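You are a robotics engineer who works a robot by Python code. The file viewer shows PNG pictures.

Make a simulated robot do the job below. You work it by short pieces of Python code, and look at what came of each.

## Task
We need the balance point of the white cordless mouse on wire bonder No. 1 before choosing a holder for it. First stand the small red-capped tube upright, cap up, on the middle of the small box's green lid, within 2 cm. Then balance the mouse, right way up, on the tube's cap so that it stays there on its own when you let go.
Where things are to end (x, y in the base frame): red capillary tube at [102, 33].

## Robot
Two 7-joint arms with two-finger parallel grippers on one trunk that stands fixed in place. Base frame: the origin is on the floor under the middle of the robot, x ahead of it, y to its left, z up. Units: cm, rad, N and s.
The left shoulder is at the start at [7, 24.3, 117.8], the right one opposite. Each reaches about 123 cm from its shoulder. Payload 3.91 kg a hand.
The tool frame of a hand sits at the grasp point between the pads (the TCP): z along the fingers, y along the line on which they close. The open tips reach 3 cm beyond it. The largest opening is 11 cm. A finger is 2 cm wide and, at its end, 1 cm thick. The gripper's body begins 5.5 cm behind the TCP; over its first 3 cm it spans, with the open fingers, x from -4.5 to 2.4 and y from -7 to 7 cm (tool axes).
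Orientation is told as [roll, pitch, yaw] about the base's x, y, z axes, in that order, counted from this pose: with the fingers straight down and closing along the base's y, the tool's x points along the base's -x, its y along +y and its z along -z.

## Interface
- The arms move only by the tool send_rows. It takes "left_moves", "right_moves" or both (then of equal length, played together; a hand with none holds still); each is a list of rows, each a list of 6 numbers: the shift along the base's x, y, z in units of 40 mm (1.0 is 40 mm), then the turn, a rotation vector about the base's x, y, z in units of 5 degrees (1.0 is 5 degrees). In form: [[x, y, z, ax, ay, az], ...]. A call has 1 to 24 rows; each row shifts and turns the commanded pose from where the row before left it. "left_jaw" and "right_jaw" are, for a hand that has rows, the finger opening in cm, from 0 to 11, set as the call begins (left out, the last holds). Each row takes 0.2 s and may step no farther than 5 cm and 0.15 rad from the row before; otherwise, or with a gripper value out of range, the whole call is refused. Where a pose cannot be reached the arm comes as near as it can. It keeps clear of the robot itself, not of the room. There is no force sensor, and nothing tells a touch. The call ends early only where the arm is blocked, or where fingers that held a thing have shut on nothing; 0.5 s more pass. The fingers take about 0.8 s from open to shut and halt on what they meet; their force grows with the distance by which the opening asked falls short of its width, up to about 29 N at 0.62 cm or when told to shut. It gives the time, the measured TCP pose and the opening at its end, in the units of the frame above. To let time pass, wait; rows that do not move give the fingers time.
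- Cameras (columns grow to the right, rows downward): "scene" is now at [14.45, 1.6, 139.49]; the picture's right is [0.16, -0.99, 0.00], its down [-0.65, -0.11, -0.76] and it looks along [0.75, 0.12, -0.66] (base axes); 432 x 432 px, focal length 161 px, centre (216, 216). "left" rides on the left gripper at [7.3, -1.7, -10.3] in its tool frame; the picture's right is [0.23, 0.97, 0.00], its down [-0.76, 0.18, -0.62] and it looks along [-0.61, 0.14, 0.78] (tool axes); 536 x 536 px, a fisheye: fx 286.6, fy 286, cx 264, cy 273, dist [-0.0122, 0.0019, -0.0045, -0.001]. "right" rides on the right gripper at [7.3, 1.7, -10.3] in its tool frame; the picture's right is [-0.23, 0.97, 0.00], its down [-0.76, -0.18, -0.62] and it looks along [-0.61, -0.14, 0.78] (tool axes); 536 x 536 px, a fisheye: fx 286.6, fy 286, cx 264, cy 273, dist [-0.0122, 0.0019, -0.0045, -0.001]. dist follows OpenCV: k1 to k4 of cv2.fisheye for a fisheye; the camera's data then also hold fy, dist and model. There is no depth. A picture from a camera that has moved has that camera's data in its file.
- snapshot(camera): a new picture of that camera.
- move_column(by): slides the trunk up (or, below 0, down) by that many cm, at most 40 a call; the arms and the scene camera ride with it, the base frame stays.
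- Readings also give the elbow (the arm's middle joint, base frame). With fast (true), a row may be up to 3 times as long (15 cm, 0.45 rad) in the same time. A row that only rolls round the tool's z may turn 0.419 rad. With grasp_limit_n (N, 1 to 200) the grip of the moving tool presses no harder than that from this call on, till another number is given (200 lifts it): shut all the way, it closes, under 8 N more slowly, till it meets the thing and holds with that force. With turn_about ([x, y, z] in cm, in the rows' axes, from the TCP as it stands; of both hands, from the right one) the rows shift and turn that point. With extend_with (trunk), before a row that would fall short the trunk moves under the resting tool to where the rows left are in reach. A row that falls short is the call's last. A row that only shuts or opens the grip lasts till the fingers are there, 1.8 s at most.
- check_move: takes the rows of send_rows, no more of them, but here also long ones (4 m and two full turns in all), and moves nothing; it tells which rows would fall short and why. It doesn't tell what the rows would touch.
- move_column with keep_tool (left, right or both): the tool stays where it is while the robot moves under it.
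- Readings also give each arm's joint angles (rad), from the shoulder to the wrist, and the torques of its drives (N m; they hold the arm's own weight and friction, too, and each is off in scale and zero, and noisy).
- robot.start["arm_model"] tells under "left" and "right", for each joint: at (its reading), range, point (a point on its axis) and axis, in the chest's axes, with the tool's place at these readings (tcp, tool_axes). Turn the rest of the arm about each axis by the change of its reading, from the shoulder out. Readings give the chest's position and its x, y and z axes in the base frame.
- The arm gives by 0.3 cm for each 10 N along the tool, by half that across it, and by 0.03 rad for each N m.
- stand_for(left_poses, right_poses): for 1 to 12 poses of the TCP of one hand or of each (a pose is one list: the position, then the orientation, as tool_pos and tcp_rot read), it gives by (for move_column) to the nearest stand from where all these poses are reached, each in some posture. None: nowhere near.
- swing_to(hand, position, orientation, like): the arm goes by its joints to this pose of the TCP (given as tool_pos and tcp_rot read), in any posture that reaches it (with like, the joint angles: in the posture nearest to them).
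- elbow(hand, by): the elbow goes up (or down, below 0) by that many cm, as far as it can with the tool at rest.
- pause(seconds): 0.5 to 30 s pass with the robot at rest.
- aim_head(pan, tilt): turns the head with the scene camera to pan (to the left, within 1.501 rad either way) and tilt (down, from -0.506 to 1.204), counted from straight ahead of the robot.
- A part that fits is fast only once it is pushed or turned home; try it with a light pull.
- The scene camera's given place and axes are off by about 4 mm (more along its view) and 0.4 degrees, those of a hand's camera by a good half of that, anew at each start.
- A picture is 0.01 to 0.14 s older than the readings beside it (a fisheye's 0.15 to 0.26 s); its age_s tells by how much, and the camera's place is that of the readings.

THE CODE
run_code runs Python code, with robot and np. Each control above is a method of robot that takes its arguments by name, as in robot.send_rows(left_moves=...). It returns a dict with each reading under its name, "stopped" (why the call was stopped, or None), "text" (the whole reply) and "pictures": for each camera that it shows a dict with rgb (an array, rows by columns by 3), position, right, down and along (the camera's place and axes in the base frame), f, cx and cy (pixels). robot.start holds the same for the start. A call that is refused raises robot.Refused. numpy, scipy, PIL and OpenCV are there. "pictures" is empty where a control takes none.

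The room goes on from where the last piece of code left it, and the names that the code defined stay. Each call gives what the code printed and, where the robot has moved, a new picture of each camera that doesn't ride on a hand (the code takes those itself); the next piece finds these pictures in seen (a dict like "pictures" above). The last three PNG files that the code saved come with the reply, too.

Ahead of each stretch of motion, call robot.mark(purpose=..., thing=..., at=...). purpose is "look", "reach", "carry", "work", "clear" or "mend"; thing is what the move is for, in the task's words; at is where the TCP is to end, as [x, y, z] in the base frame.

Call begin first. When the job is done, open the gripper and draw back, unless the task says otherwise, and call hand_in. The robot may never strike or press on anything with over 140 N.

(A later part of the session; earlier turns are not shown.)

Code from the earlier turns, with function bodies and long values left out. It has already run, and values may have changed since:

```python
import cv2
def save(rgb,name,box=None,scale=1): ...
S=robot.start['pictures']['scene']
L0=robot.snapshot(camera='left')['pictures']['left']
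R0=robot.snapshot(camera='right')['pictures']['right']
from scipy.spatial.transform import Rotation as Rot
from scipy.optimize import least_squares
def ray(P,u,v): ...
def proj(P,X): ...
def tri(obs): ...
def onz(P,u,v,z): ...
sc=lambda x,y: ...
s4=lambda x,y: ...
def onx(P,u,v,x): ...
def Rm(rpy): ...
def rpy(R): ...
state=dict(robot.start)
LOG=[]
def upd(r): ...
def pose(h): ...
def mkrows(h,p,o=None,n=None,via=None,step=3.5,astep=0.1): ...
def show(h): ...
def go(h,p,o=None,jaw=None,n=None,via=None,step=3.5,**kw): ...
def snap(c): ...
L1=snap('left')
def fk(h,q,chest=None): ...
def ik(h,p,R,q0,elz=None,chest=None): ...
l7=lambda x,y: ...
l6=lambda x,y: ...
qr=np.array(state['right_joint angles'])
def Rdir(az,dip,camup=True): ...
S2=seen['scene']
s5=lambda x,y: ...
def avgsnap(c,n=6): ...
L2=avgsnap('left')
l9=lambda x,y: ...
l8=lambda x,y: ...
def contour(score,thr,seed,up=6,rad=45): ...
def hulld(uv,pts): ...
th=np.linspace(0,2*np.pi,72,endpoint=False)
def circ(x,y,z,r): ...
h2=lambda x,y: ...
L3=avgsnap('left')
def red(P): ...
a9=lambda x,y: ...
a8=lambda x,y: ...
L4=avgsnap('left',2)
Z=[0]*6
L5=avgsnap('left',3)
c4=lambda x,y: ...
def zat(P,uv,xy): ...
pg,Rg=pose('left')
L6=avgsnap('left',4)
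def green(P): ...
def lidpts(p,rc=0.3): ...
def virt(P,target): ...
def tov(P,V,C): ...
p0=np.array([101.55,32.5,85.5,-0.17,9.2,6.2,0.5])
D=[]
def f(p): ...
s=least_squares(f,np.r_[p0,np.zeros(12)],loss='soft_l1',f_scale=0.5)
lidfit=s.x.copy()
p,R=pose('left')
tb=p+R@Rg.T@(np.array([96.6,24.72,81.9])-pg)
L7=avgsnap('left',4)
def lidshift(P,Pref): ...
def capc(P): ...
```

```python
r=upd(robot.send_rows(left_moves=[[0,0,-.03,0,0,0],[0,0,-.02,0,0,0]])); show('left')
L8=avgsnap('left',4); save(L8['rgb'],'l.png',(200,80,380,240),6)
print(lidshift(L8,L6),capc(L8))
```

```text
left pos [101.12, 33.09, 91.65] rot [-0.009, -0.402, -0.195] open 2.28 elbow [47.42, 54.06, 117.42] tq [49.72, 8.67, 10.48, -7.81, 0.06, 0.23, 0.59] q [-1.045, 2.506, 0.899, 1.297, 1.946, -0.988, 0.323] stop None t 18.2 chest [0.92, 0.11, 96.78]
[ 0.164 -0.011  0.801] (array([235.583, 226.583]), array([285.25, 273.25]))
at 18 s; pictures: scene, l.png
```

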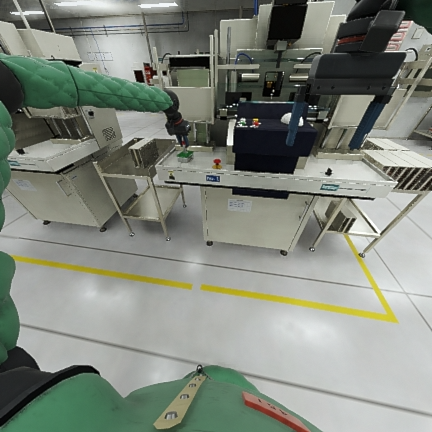

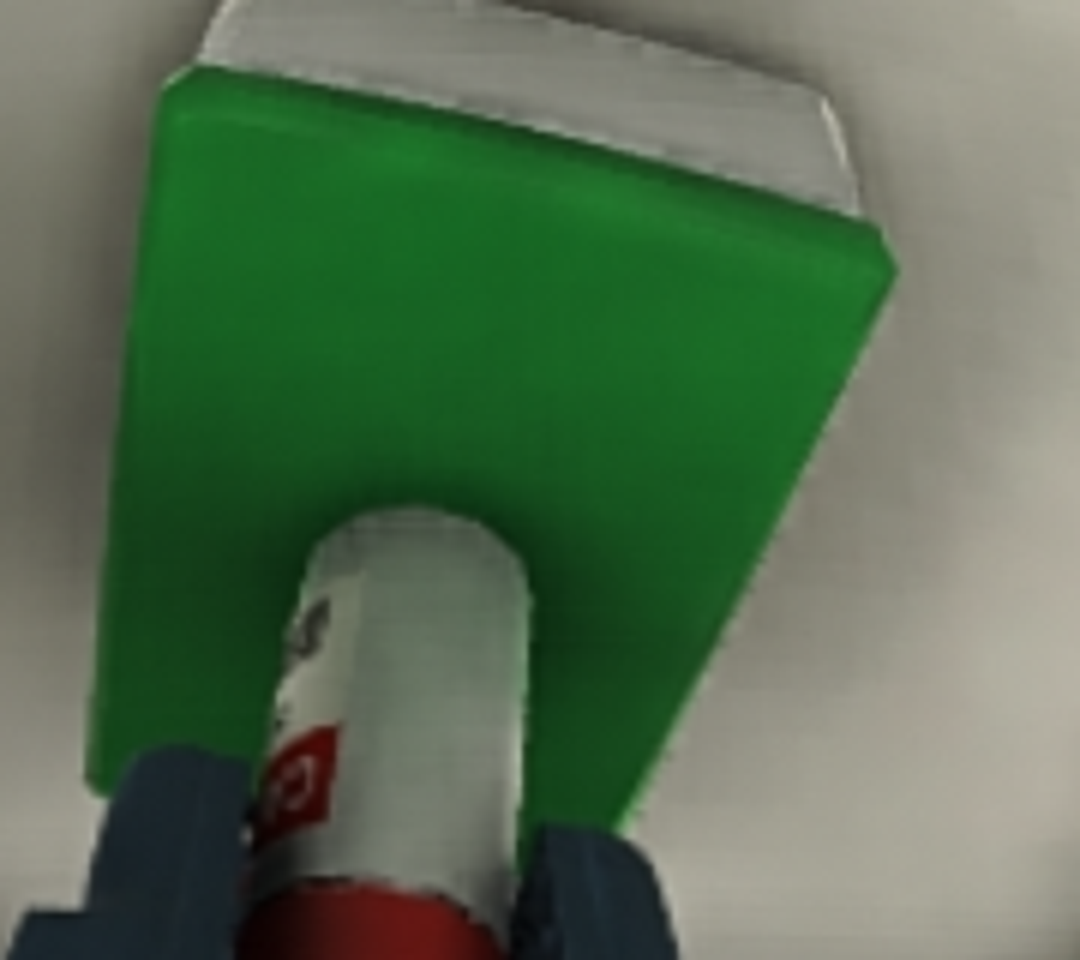

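```python
robot.mark(purpose='clear',thing='small red-capped tube',at=[97,38,99])
r=upd(robot.send_rows(left_moves=[[0,0,.03,0,0,0],Z,Z],left_jaw=6)); show('left')
L9=avgsnap('left',4); save(L9['rgb'],'l.png',(170,80,380,300),5)
print(lidshift(L9,L6),capc(L9))
```

```text
left pos [101.12, 32.97, 91.6] rot [-0.01, -0.402, -0.194] open 5.98 elbow [47.54, 54.21, 117.4] tq [50.16, 9.35, 11.37, -7.85, -0.03, 0.39, 0.39] q [-1.045, 2.505, 0.899, 1.297, 1.948, -0.99, 0.321] stop None t 18.9 chest [0.94, 0.12, 96.77]
[ 0.133 -0.055  0.83 ] (array([231.75 , 226.417]), array([282.75, 273.25]))
at 19 s; pictures: scene, l.png
```

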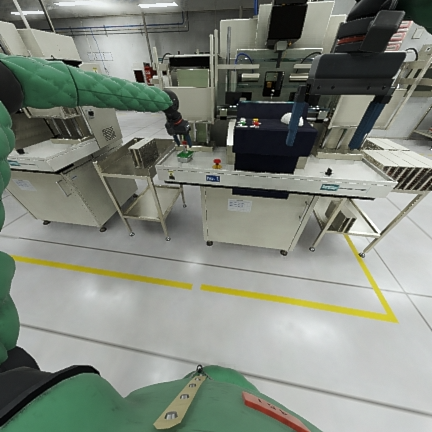

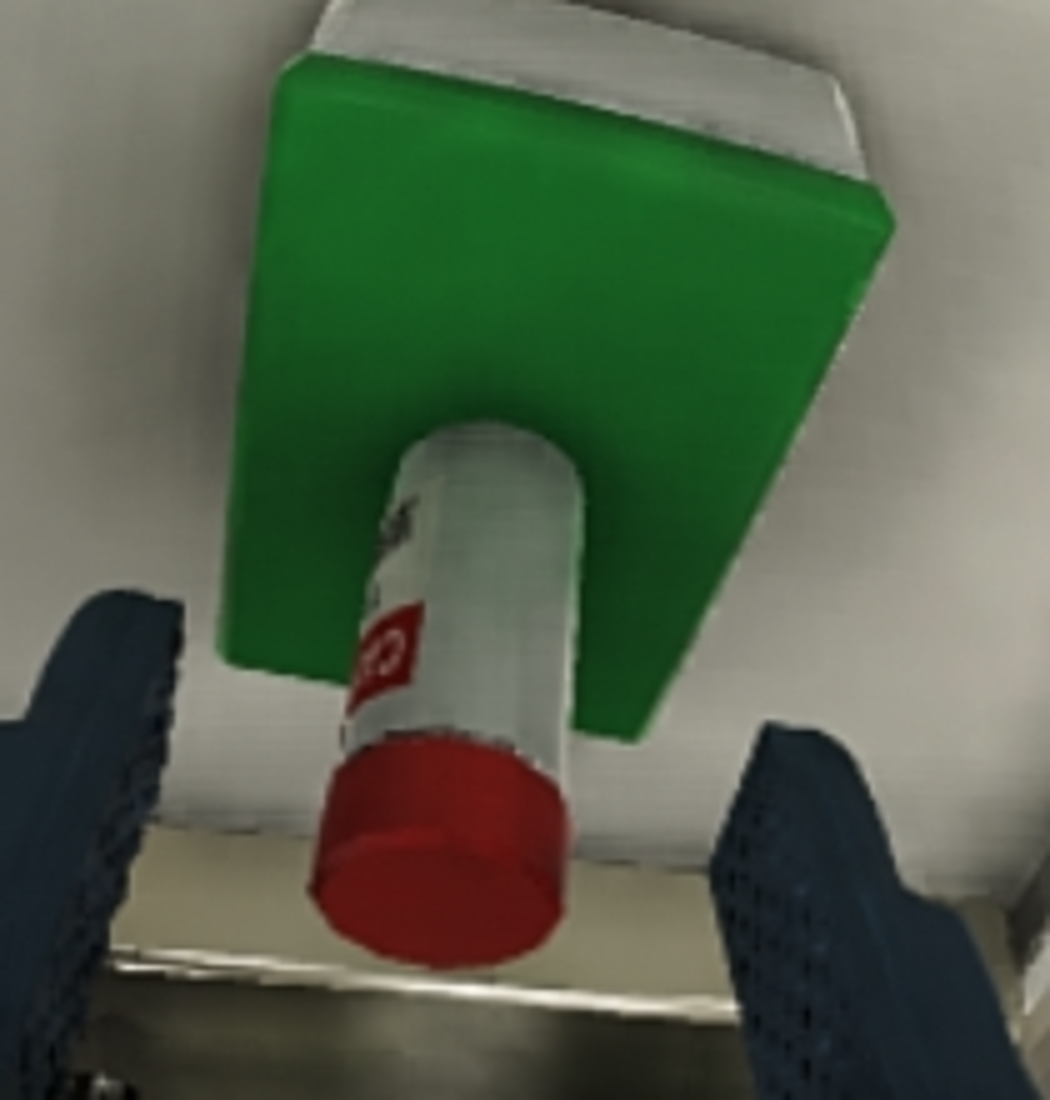

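```python
print('cart',tri([(L0,*h2(543,536)),(L1,*h2(812,395))]),tri([(L0,*h2(543,536)),(S,*s4(118,808))]))
print('cart mag',tri([(L0,*h2(585,598)),(S,*s4(75,770))]),tri([(L1,*h2(848,578)),(S,*s4(68,712))]))
def path_rows(p0,R0_,ctrl,R1,n,er=None,ep=None):
    from math import comb
    ctrl=[p0]+[np.array(c,float) for c in ctrl]; m=len(ctrl)-1; ts=np.linspace(0,1,400)
    C=sum(comb(m,i)*((1-ts)**(m-i)*ts**i)[:,None]*ctrl[i] for i in range(m+1))
    s=np.r_[0,np.cumsum(np.linalg.norm(np.diff(C,axis=0),axis=1))]
    t=np.linspace(0,1,n+1); e=0.5*t+0.5*(0.5-0.5*np.cos(np.pi*t))
    ep=e if ep is None else ep; er=e if er is None else er
    pts=np.stack([np.interp(ep*s[-1],s,C[:,i]) for i in range(3)],1)
    rv=Rot.from_matrix(R1@R0_.T).as_rotvec()
    return np.hstack([np.diff(pts,axis=0)/4,np.diff(er)[:,None]*rv/np.radians(5)]).tolist()
def row(p0,R0_,p1,R1): return np.r_[(np.array(p1)-p0)/4,Rot.from_matrix(R1@R0_.T).as_rotvec()/np.radians(5)].tolist()
pl,Rl=pose('left'); pr,Rr=pose('right')
CAP=np.array([101.6,32.7,91.1]); az=0.5; U=np.array([np.cos(az),np.sin(az),0]); Vv=np.array([-np.sin(az),np.cos(az),0]); W=np.array([0,0,1.])
RG=Rdir(az-np.pi/2,0.06); RS=Rdir(az-np.pi/2,0.25)
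print('turn',Rot.from_matrix(RS@Rl.T).as_rotvec())
pl1=np.array([96.5,35,98.]); pl2=CAP+11*Vv+3*W; pl3=CAP+2*Vv-1.3*W
pr1=np.array([70,-21,119.]);Rr1=Rm([0,-.3,.25]);pr2=np.array([84,-20,115.]);Rr2=Rm([0,-.6,.5]); Rr3=Rm([0,-.68,.5]);pr3=CAP+1.5*W-2*Rr3[:,2]
l1=path_rows(pl,Rl,[pl+[-2.5,.5,3.5],pl1],Rl,8); l2=path_rows(pl1,Rl,[[95,41,99],pl2],RS,24)
r1=path_rows(pr,Rr,[pr1],Rr1,8); r2=path_rows(pr1,Rr1,[pr2],Rr2,24)
print(np.linalg.norm(np.array(l2)[:,3:],axis=1).max()*np.radians(5))
print(robot.check_move(left_moves=[row(pl,Rl,pl1,Rl)]+path_rows(pl1,Rl,[[95,41,99],pl2],RS,8)+[row(pl2,RS,pl3,RG),Z],
   right_moves=[row(pr,Rr,pr1,Rr1)]+path_rows(pr1,Rr1,[pr2],Rr2,8)+[row(pr2,Rr2,[96,26,113],Rr3),row(np.array([96,26,113]),Rr3,pr3,Rr3)])['text'])
```

```text
cart (array([105.234,  61.226,  67.751]), [array([ 0.1, -1.5]), array([-0.5,  2.1])]) (array([107.266,  61.507,  66.128]), [array([-0.6,  0.6]), array([-0.3,  0.2])])
cart mag (array([112.509,  70.471,  71.521]), [array([ 2.1, -2.2]), array([ 0.9, -0.9])]) (array([118.418,  73.17 ,  79.735]), [array([0.2, 0.7]), array([0.1, 0.2])])
turn [-1.635  1.213  1.58 ]
0.1377851222214043
left hand would fall short: row 7, 8, 9, 10, 11 (row 7: joint 1, 5 at its end (1 is at the shoulder); short by 0.9 cm and 0.244 rad; another posture of the arm reaches the last pose; with extend_with the robot looks for a place from which the rows are in reach)
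at 19 s; pictures: scene
```

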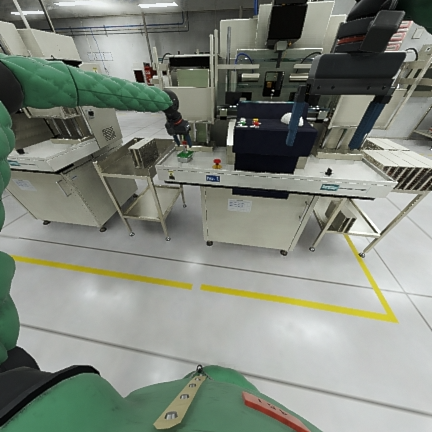

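```python
pl1=np.array([95.5,38,98.]); pr1=np.array([76,-21,120.]);Rr1=Rm([0,-.3,.3])
l1=path_rows(pl,Rl,[pl+[-3,.5,4.5],pl1],Rl,10); r1=path_rows(pr,Rr,[[64,-17,119],pr1],Rr1,10)
print(robot.check_move(left_moves=l1,right_moves=r1)['text'])
robot.mark(purpose='reach',thing='white cordless mouse',at=[90,-17,107])
r=upd(robot.send_rows(left_moves=l1,right_moves=r1,left_jaw=7,grasp_limit_n=200)); show('left');show('right')
R1=avgsnap('right',4); save(R1['rgb'],'r.png',scale=2)
L10=avgsnap('left',4); save(L10['rgb'],'l.png',scale=2)
```

```text
every row is in reach
left pos [95.54, 38.03, 98.13] rot [-0.008, -0.41, -0.193] open 6.97 elbow [41.17, 59.44, 120.02] tq [45.99, 15.26, 12.28, -7.94, 0.15, 0.22, 0.35] q [-0.915, 2.384, 0.883, 1.421, 1.934, -1.056, 0.316] stop None t 22.1 chest [0.93, 0.13, 96.81]
right pos [75.95, -21.09, 120.16] rot [0.0, -0.301, 0.299] open 11.0 elbow [42.77, -59.28, 117.43] tq [44.24, -12.97, 15.77, -11.71, 0.06, -0.1, -0.54] q [2.086, 0.775, -1.457, 1.677, -1.328, 1.745, -2.48] stop None t 22.1 chest [0.93, 0.13, 96.81]
at 22 s; pictures: scene, r.png, l.png
```

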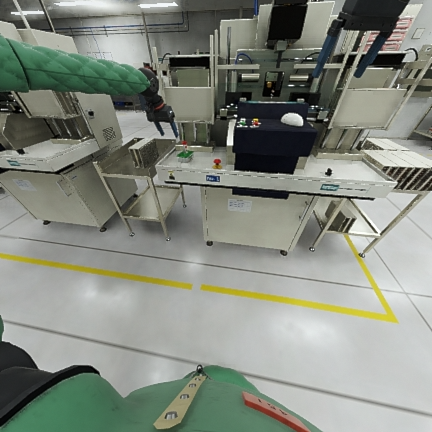

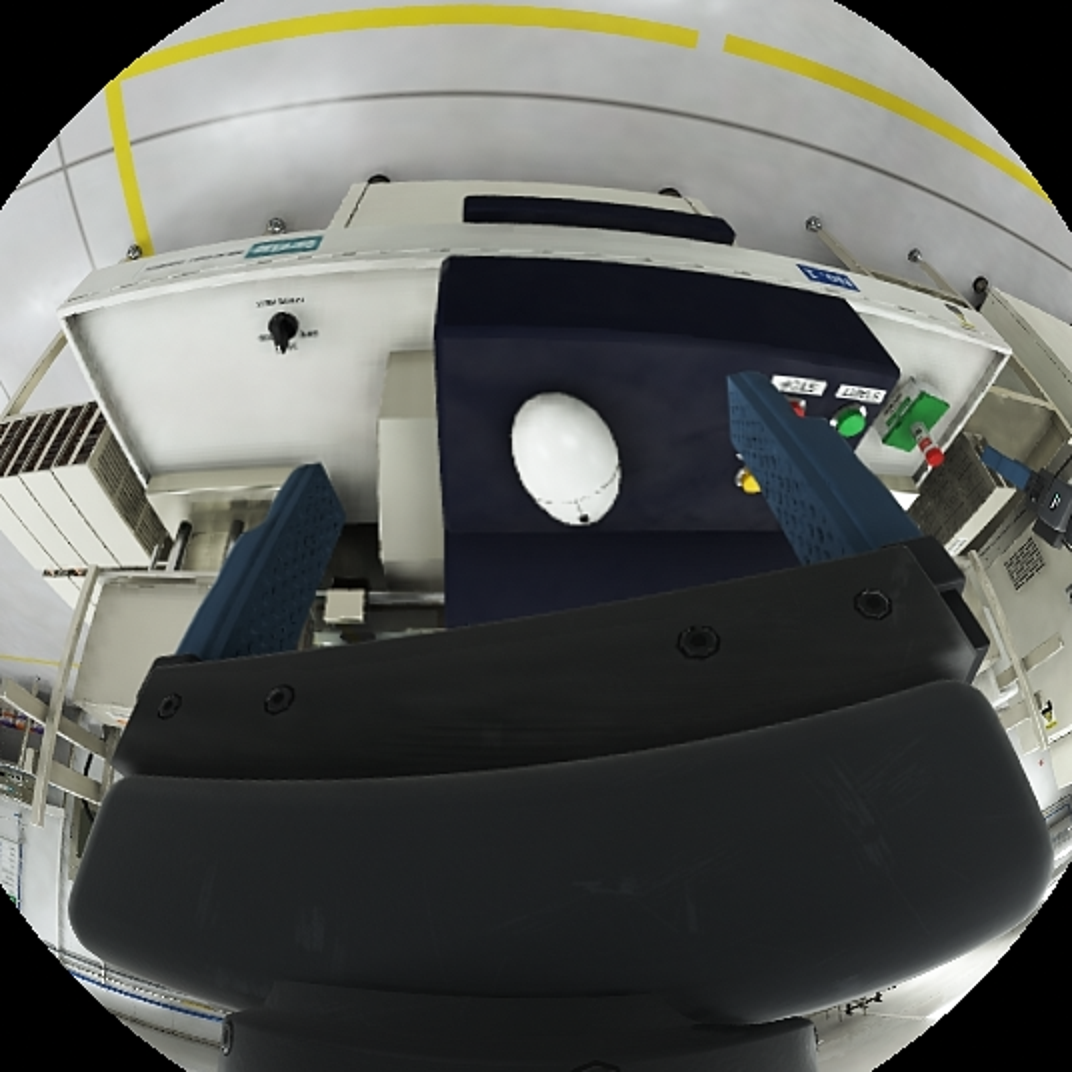

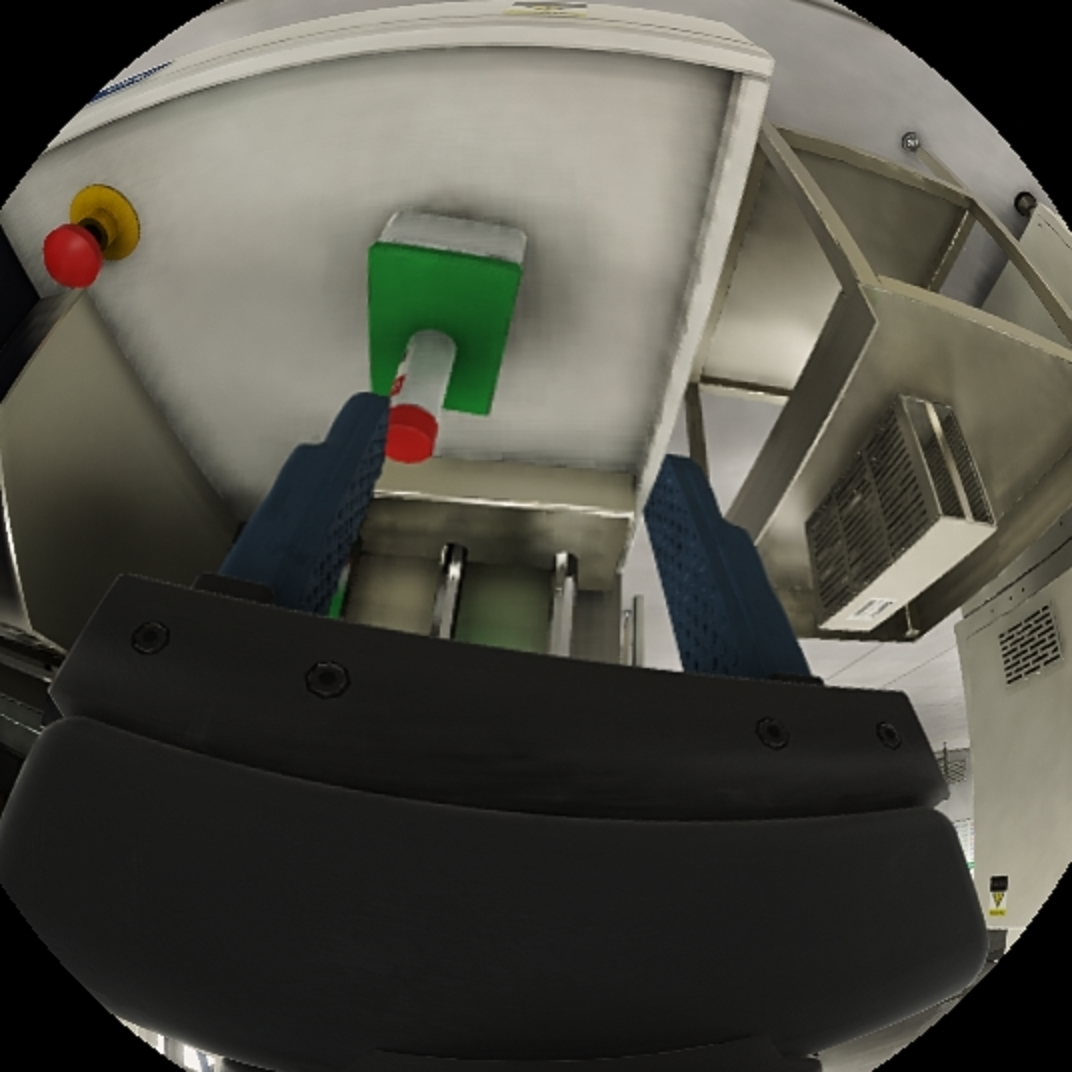

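```python
S3=avgsnap('scene',6)
save(S3['rgb'],'s.png',(260,90,330,145),14)
save(R1['rgb'],'r.png',(210,155,340,285),8)
def white(P):
    return np.asarray(P['rgb'],float).mean(2)
def dome(p):
    x,y,z,a,l,w,h,hb=p[:8]
    ph=np.linspace(0,np.pi/2,14); pts=[np.c_[l*np.cos(th),w*np.sin(th),0*th]]
    for f_ in ph: pts.append(np.c_[l*np.cos(f_)*np.cos(th),w*np.cos(f_)*np.sin(th),hb+(h-hb)*np.sin(f_)+0*th])
    return np.vstack(pts)@Rot.from_euler('z',a).as_matrix().T+[x,y,z]
M0=np.array([91,-16,104.5]); MD=[]
for P in (S,S3,R1):
    V=virt(P,M0); C=contour(white(P),115,proj(P,M0),rad=60); C=C[::max(1,len(C)//80)]; MD.append((V,tov(P,V,C)))
def f(p):
    X=dome(p);o=p[8:].reshape(-1,2)
    return np.concatenate([hulld(proj(V,X)+o[i],C) for i,(V,C) in enumerate(MD)]+[p[8:]*0.7,[(p[7]-.4)*3]])
s=least_squares(f,np.r_[91,-16,103,.4,5.5,3.1,3.5,.4,np.zeros(6)]);print(s.x,np.std(s.fun)); mfit=s.x.copy()
print('btn',tri([(R1,*h2(851,422)),(L0,*h2(13,507))]),'cap',tri([(R1,*h2(935,458)),(L10,*h2(409,445))]))
print('FR corner',tri([(R1,*h2(436,340)),(S2,*s5(832,357)),(S,*sc(832,322))]))
```

```text
[ 91.395 -16.103 103.714   0.415   5.546   3.076   3.15    0.29    0.508
  -1.963   0.483  -2.861   0.178   2.069] 0.3380329898883145
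btn (array([ 86.538,   2.415, 103.989]), [array([-0.,  2.]), array([ 0.2, -1.4])]) cap (array([101.824,  32.565,  90.719]), [array([0.1, 1.2]), array([-0.1, -3.6])])
FR corner (array([ 82.376, -23.757, 103.846]), [array([1.7, 1.2]), array([1.1, 0. ]), array([-0.4,  0.2])])
at 22 s; pictures: s.png, r.png
```

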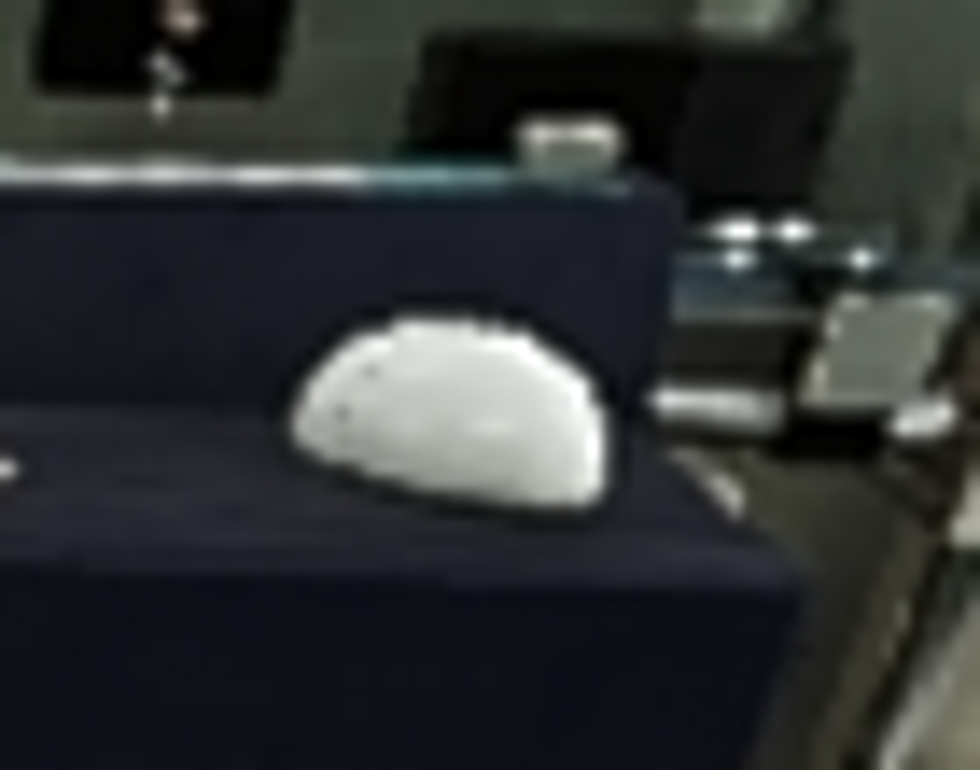

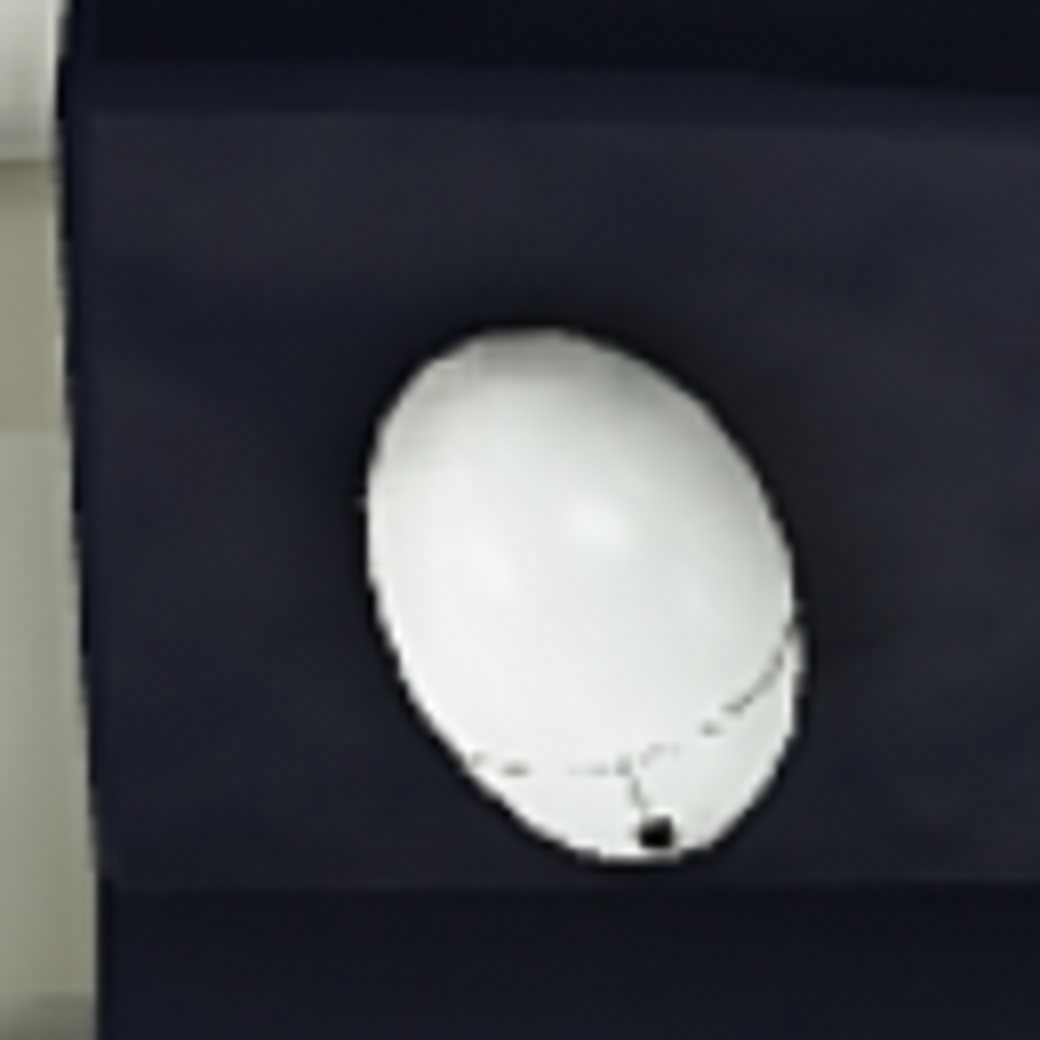

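```python
r=go('right',[85,-18.9,111.5],[0,-0.55,0.415],jaw=9)
R2=avgsnap('right',6); R2['pose']=pose('right'); save(R2['rgb'],'r.png',scale=2)
def gam(a,g=0.5): return 255*(np.clip(np.asarray(a,float),0,255)/255)**g
def rect(P,o,ex,ey,xr,yr,ppc=50,g=1):
    xs=np.arange(xr[0],xr[1],1/ppc);ys=np.arange(yr[0],yr[1],1/ppc)
    X=np.array(o)+xs[None,:,None]*np.array(ex)+ys[:,None,None]*np.array(ey)
    uv=proj(P,X).astype(np.float32)
    im=cv2.remap(gam(P['rgb'],g).astype(np.float32),uv[...,0],uv[...,1],cv2.INTER_CUBIC).clip(0,255).astype(np.uint8)
    for x in range(int(np.ceil(xr[0])),int(np.ceil(xr[1]))):
        for y in range(int(np.ceil(yr[0])),int(np.ceil(yr[1]))):
            cv2.circle(im,(int(round((x-xr[0])*ppc)),int(round((y-yr[0])*ppc))),4 if x==0 and y==0 else 2,(255,0,255) if x==0 or y==0 else (255,200,0),-1)
    return im
ps,Rs=np.array(robot.start['right_tool_pos']),Rm(robot.start['right_tcp_rot'])
pq,Rq=np.array(robot.start['left_tool_pos']),Rm(robot.start['left_tcp_rot'])
ims=[rect(R0,ps+Rs[:,1]*y,Rs[:,0],Rs[:,2],(-2.5,2.5),(-5,5),50,.6) for y in (-5.5,5.5)]+[rect(L0,pq+Rq[:,1]*y,Rq[:,0],Rq[:,2],(-2.5,2.5),(-5,5),50,.6) for y in (-5.5,5.5)]
save(np.hstack(ims),'f.png')
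save(gam(R2['rgb'],.6),'r2.png',(160,130,360,330),5)
```

```text
right pos [84.98, -18.62, 111.48] rot [0.003, -0.548, 0.414] open 8.98 elbow [45.22, -59.48, 111.97] tq [48.14, -8.85, 16.32, -9.87, 0.1, -0.33, -0.37] q [1.936, 0.778, -1.466, 1.686, -1.548, 1.414, -2.608] stop None t 23.7 chest [0.94, 0.04, 96.72]
at 24 s; pictures: scene, r.png, f.png, r2.png
```

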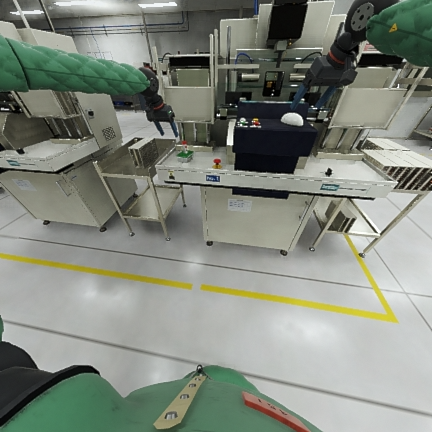

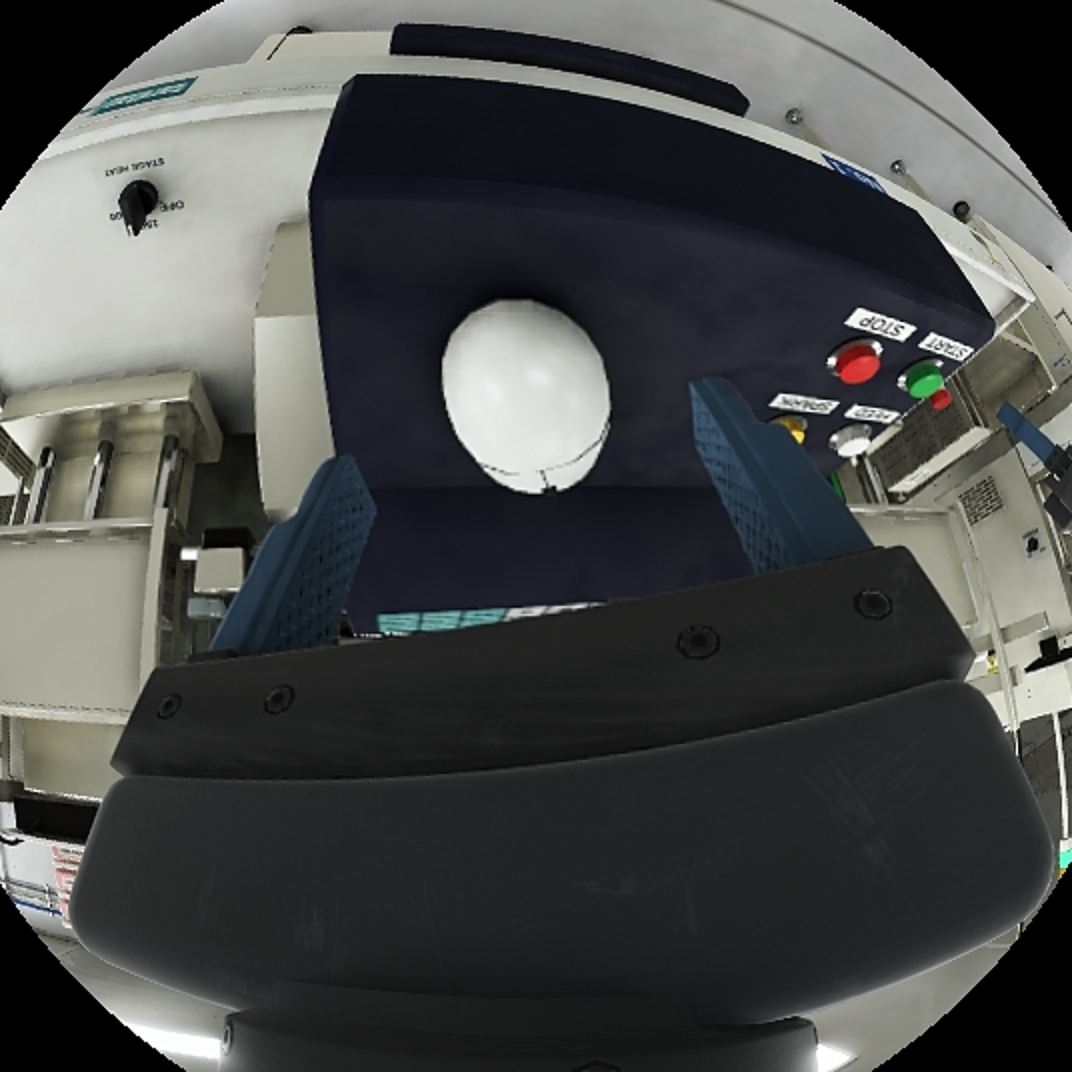

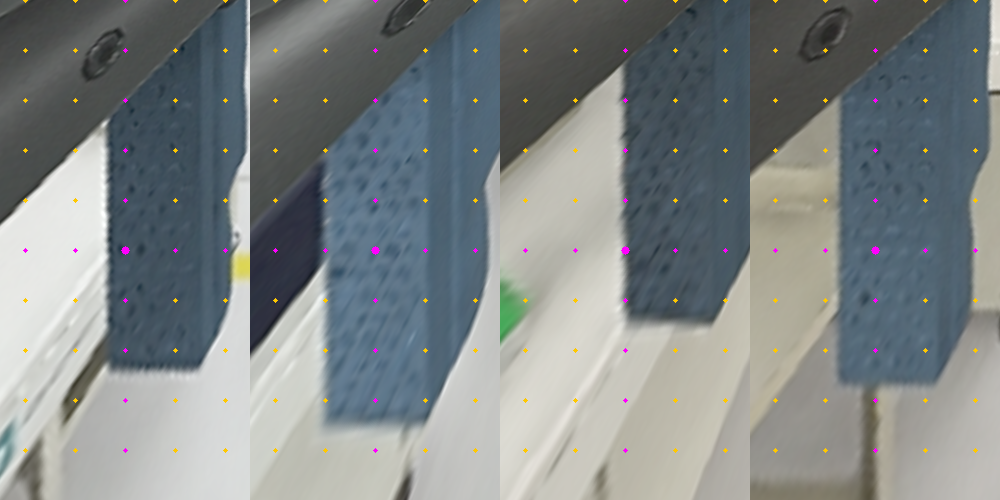

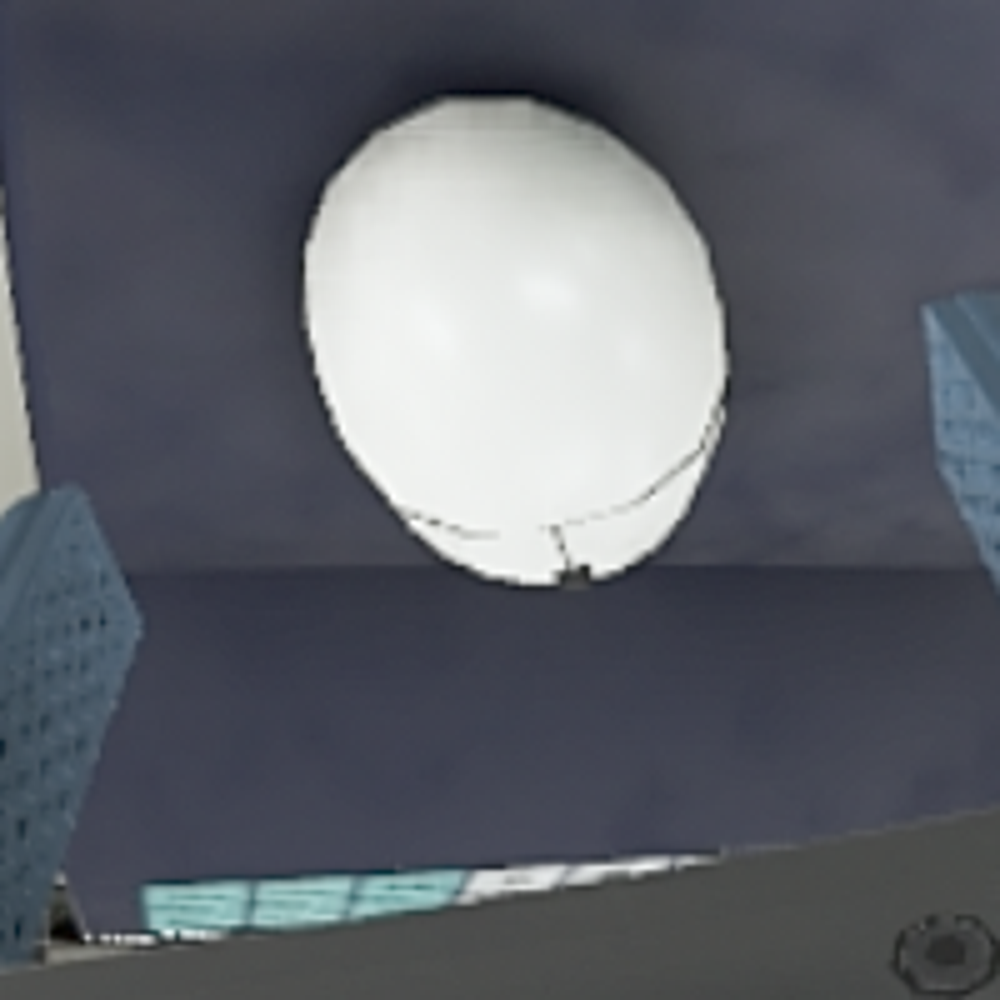

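```python
def toolcam(P,p,R):
    Q={k:v for k,v in P.items() if k!='rgb'}; Q['position']=R.T@(P['position']-p)
    for k in ('right','down','along'): Q[k]=R.T@P[k]
    return Q
TC={'right':toolcam(R0,ps,Rs),'left':toolcam(L0,pq,Rq)}
print(TC['right']['position'],toolcam(R2,*R2['pose'])['position'],TC['right']['along'],toolcam(R2,*R2['pose'])['along'])
def camR(P): return np.stack([P['right'],P['down'],P['along']],1)
def toolpose(P,h):
    R=Rot.from_matrix(camR(P)@camR(TC[h]).T).as_matrix(); return P['position']-R@TC[h]['position'],R
def withcal(P,h,c,e=None,pose_=None):
    p,R=toolpose(P,h) if pose_ is None else pose_
    if e is not None: p=p+e[:3];R=Rot.from_rotvec(e[3:]).as_matrix()@R
    Q=dict(P);Q['position']=p+R@(TC[h]['position']+c[:3]); M=R@Rot.from_rotvec(c[3:]).as_matrix()@camR(TC[h])
    Q['right'],Q['down'],Q['along']=M.T; return Q
tips={'right':[((-1,-5.5),proj(TC['right'],[-.36,-5.5,2.38])),((1,-5.5),proj(TC['right'],[1.48,-5.5,2.38])),((-1,5.5),proj(TC['right'],[-1,5.5,3.44])),((1,5.5),proj(TC['right'],[1.05,5.5,3.44]))],
      'left':[((-1,-5.5),proj(TC['left'],[0,-5.5,1.42])),((1,-5.5),proj(TC['left'],[1.72,-5.5,1.42])),((-1,5.5),proj(TC['left'],[-.72,5.5,2.66])),((1,5.5),proj(TC['left'],[1.22,5.5,2.66]))]}
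r5=lambda x,y:np.array((160+x/5-.5,130+y/5-.5)); q5=lambda x,y:np.array((170+x/5-.5,80+y/5-.5))
tips['right']+=[((1,-4.49),r5(80,484)),((-1,-4.49),r5(145,628)),((1,4.49),r5(920,305)),((-1,4.49),r5(937,465))]
tips['left']+=[((1,-2.99),q5(184,602)),((1,2.99),q5(765,722)),((-1,2.99),q5(709,865)),((1,-2.3),a9(126,245)),((1,2.3),a9(960,420)),((-1,2.3),a9(862,700))]
def tipres(h,c,g):
    Q=withcal(TC[h],h,c,pose_=(np.zeros(3),np.eye(3)))
    return np.concatenate([(proj(Q,[a[0]*g[0],a[1]+np.sign(a[1])*g[1],g[2]])-uv)/0.6 for a,uv in tips[h]])
sig=np.array([.2,.2,.25,.004,.004,.004])
def f(p): return np.r_[tipres('left',p[:6],p[12:]),tipres('right',p[6:12],p[12:]),p[:6]/sig,p[6:12]/sig,(p[12:]-[1,0,3])/[.1,.1,.1]]
s=least_squares(f,np.r_[np.zeros(12),1,0,3]);print(s.x,np.std(s.fun)); CAL={'left':s.x[:6],'right':s.x[6:12]}
save(gam(R1['rgb'],.6),'r1.png',(355,175,455,255),10)
save(gam(R2['rgb'],.6),'r2.png',(380,145,500,240),9)
for pt in (-.45,-.5,-.55,-.6): print(pt,ik('right',CAP+3.2*W-.9*U,Rm([0,pt,.5]),qr,116))
```

```text
[  7.291   1.58  -10.327] [  7.281   1.813 -10.402] [-0.608 -0.142  0.781] [-0.606 -0.144  0.782]
[-0.366  0.211  0.547 -0.003 -0.001  0.003 -0.294  0.21   0.03  -0.002
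 -0.001  0.002  0.962  0.044  2.908] 0.931725971110868
-0.45 (array([ 1.963, -0.371, -2.389,  0.545, -0.665,  1.031, -2.91 ]), np.float64(0.11411034350512907), array([ 53.893,  -2.431, 113.046]))
-0.5 (array([ 2.007, -0.371, -2.47 ,  0.615, -0.582,  0.936, -2.905]), np.float64(0.03349283040417626), array([ 53.3  ,  -2.643, 114.917]))
-0.55 (array([ 2.024, -0.348, -2.444,  0.679, -0.639,  0.861, -2.862]), np.float64(0.00036830978628918197), array([ 53.367,  -3.731, 115.985]))
-0.6 (array([ 2.011, -0.299, -2.327,  0.738, -0.833,  0.818, -2.772]), np.float64(0.00021829230953818626), array([ 54.285,  -5.928, 115.991]))
at 24 s; pictures: r1.png, r2.png
```

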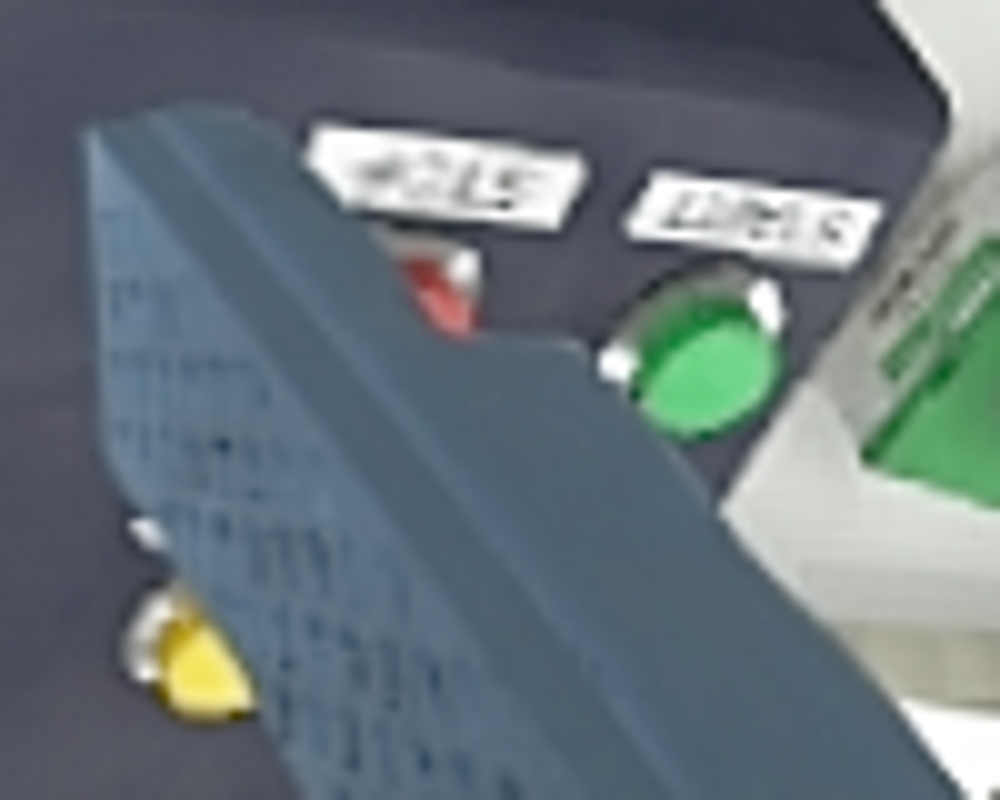

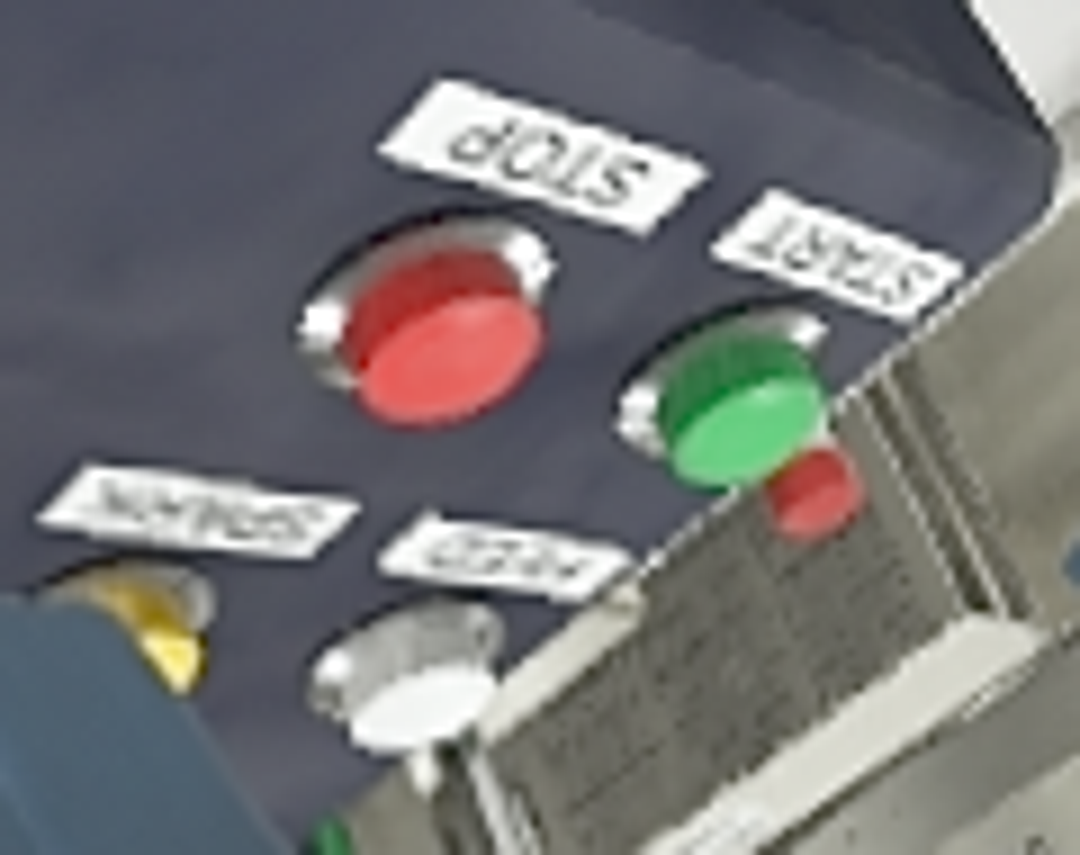

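```python
def logpose(h,t):
    l=[l for l in LOG if abs(l['clock']-t)<.06][0]; return np.array(l[h+'_tool_pos']),Rm(l[h+'_tcp_rot'])
L0['pose']=(pq,Rq);R0['pose']=(ps,Rs);R1['pose']=logpose('right',22.1)
for P,t in ((L1,4.4),(L2,9.6),(L3,10.6),(L4,11.6),(L5,13.9),(L6,16.6),(L7,17.7),(L8,18.2),(L9,18.9),(L10,22.1)): P['pose']=logpose('left',t)
def look(h,n=6):
    P=avgsnap(h,n);P['pose']=pose(h);P['h']=h;P['open']=state[h+'_opening'];return P
Um=np.array([np.cos(.415),np.sin(.415),0])
r=go('right',np.array([91.4,-16.1,108.7])-1.8*Um,[0,-0.6,0.415],jaw=8.5,via=[[88.5,-17.4,110.8]])
R3=look('right'); save(R3['rgb'],'r.png',scale=2)
for h,Ps in (('left',(L0,L1,L2,L3,L4,L5,L6,L7,L8,L9,L10)),('right',(R0,R1,R2,R3))):
    T=[toolcam(P,*P['pose']) for P in Ps]; print(np.mean([t['position'] for t in T],0),np.std([t['position'] for t in T],0),np.std([t['along'] for t in T],0))
    M=Rot.from_matrix([camR(t) for t in T]).mean().as_matrix()
    TC[h]['position']=np.array([7.3,1.7 if h=='right' else -1.7,-10.3]);TC[h]['right'],TC[h]['down'],TC[h]['along']=M.T
    for P in Ps:P['h']=h
s=least_squares(f,np.r_[np.zeros(12),1,0,3]);print(s.x,np.std(s.fun)); CAL={'left':s.x[:6],'right':s.x[6:12]}
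def bestpose(P):
    p,R=toolpose(P,P['h']); return (p+P['pose'][0])/2,Rot.from_matrix([R,P['pose'][1]]).mean().as_matrix()
def cc(P): return withcal(P,P['h'],CAL[P['h']],pose_=bestpose(P))
save(gam(R3['rgb'],.6),'r1.png',(150,110,380,320),4.5)
save(gam(R3['rgb'],.6),'r2.png',(390,110,520,230),8)
```

```text
right pos [89.54, -17.07, 108.61] rot [-0.005, -0.598, 0.419] open 8.51 elbow [47.51, -57.76, 110.07] tq [51.81, -8.98, 16.89, -9.42, 0.01, -0.54, -0.32] q [1.881, 0.733, -1.475, 1.627, -1.621, 1.328, -2.625] stop None t 24.8 chest [0.96, 0.03, 96.72]
[  7.381  -1.794 -10.316] [0.077 0.076 0.082] [0.001 0.002 0.001]
[  7.265   1.752 -10.341] [0.025 0.103 0.038] [0.001 0.001 0.001]
[-0.245  0.176  0.491 -0.003 -0.001  0.004 -0.325  0.098  0.018 -0.001
 -0.001  0.002  0.96   0.04   2.919] 0.8930526069729556
at 25 s; pictures: scene, r.png, r1.png, r2.png
```

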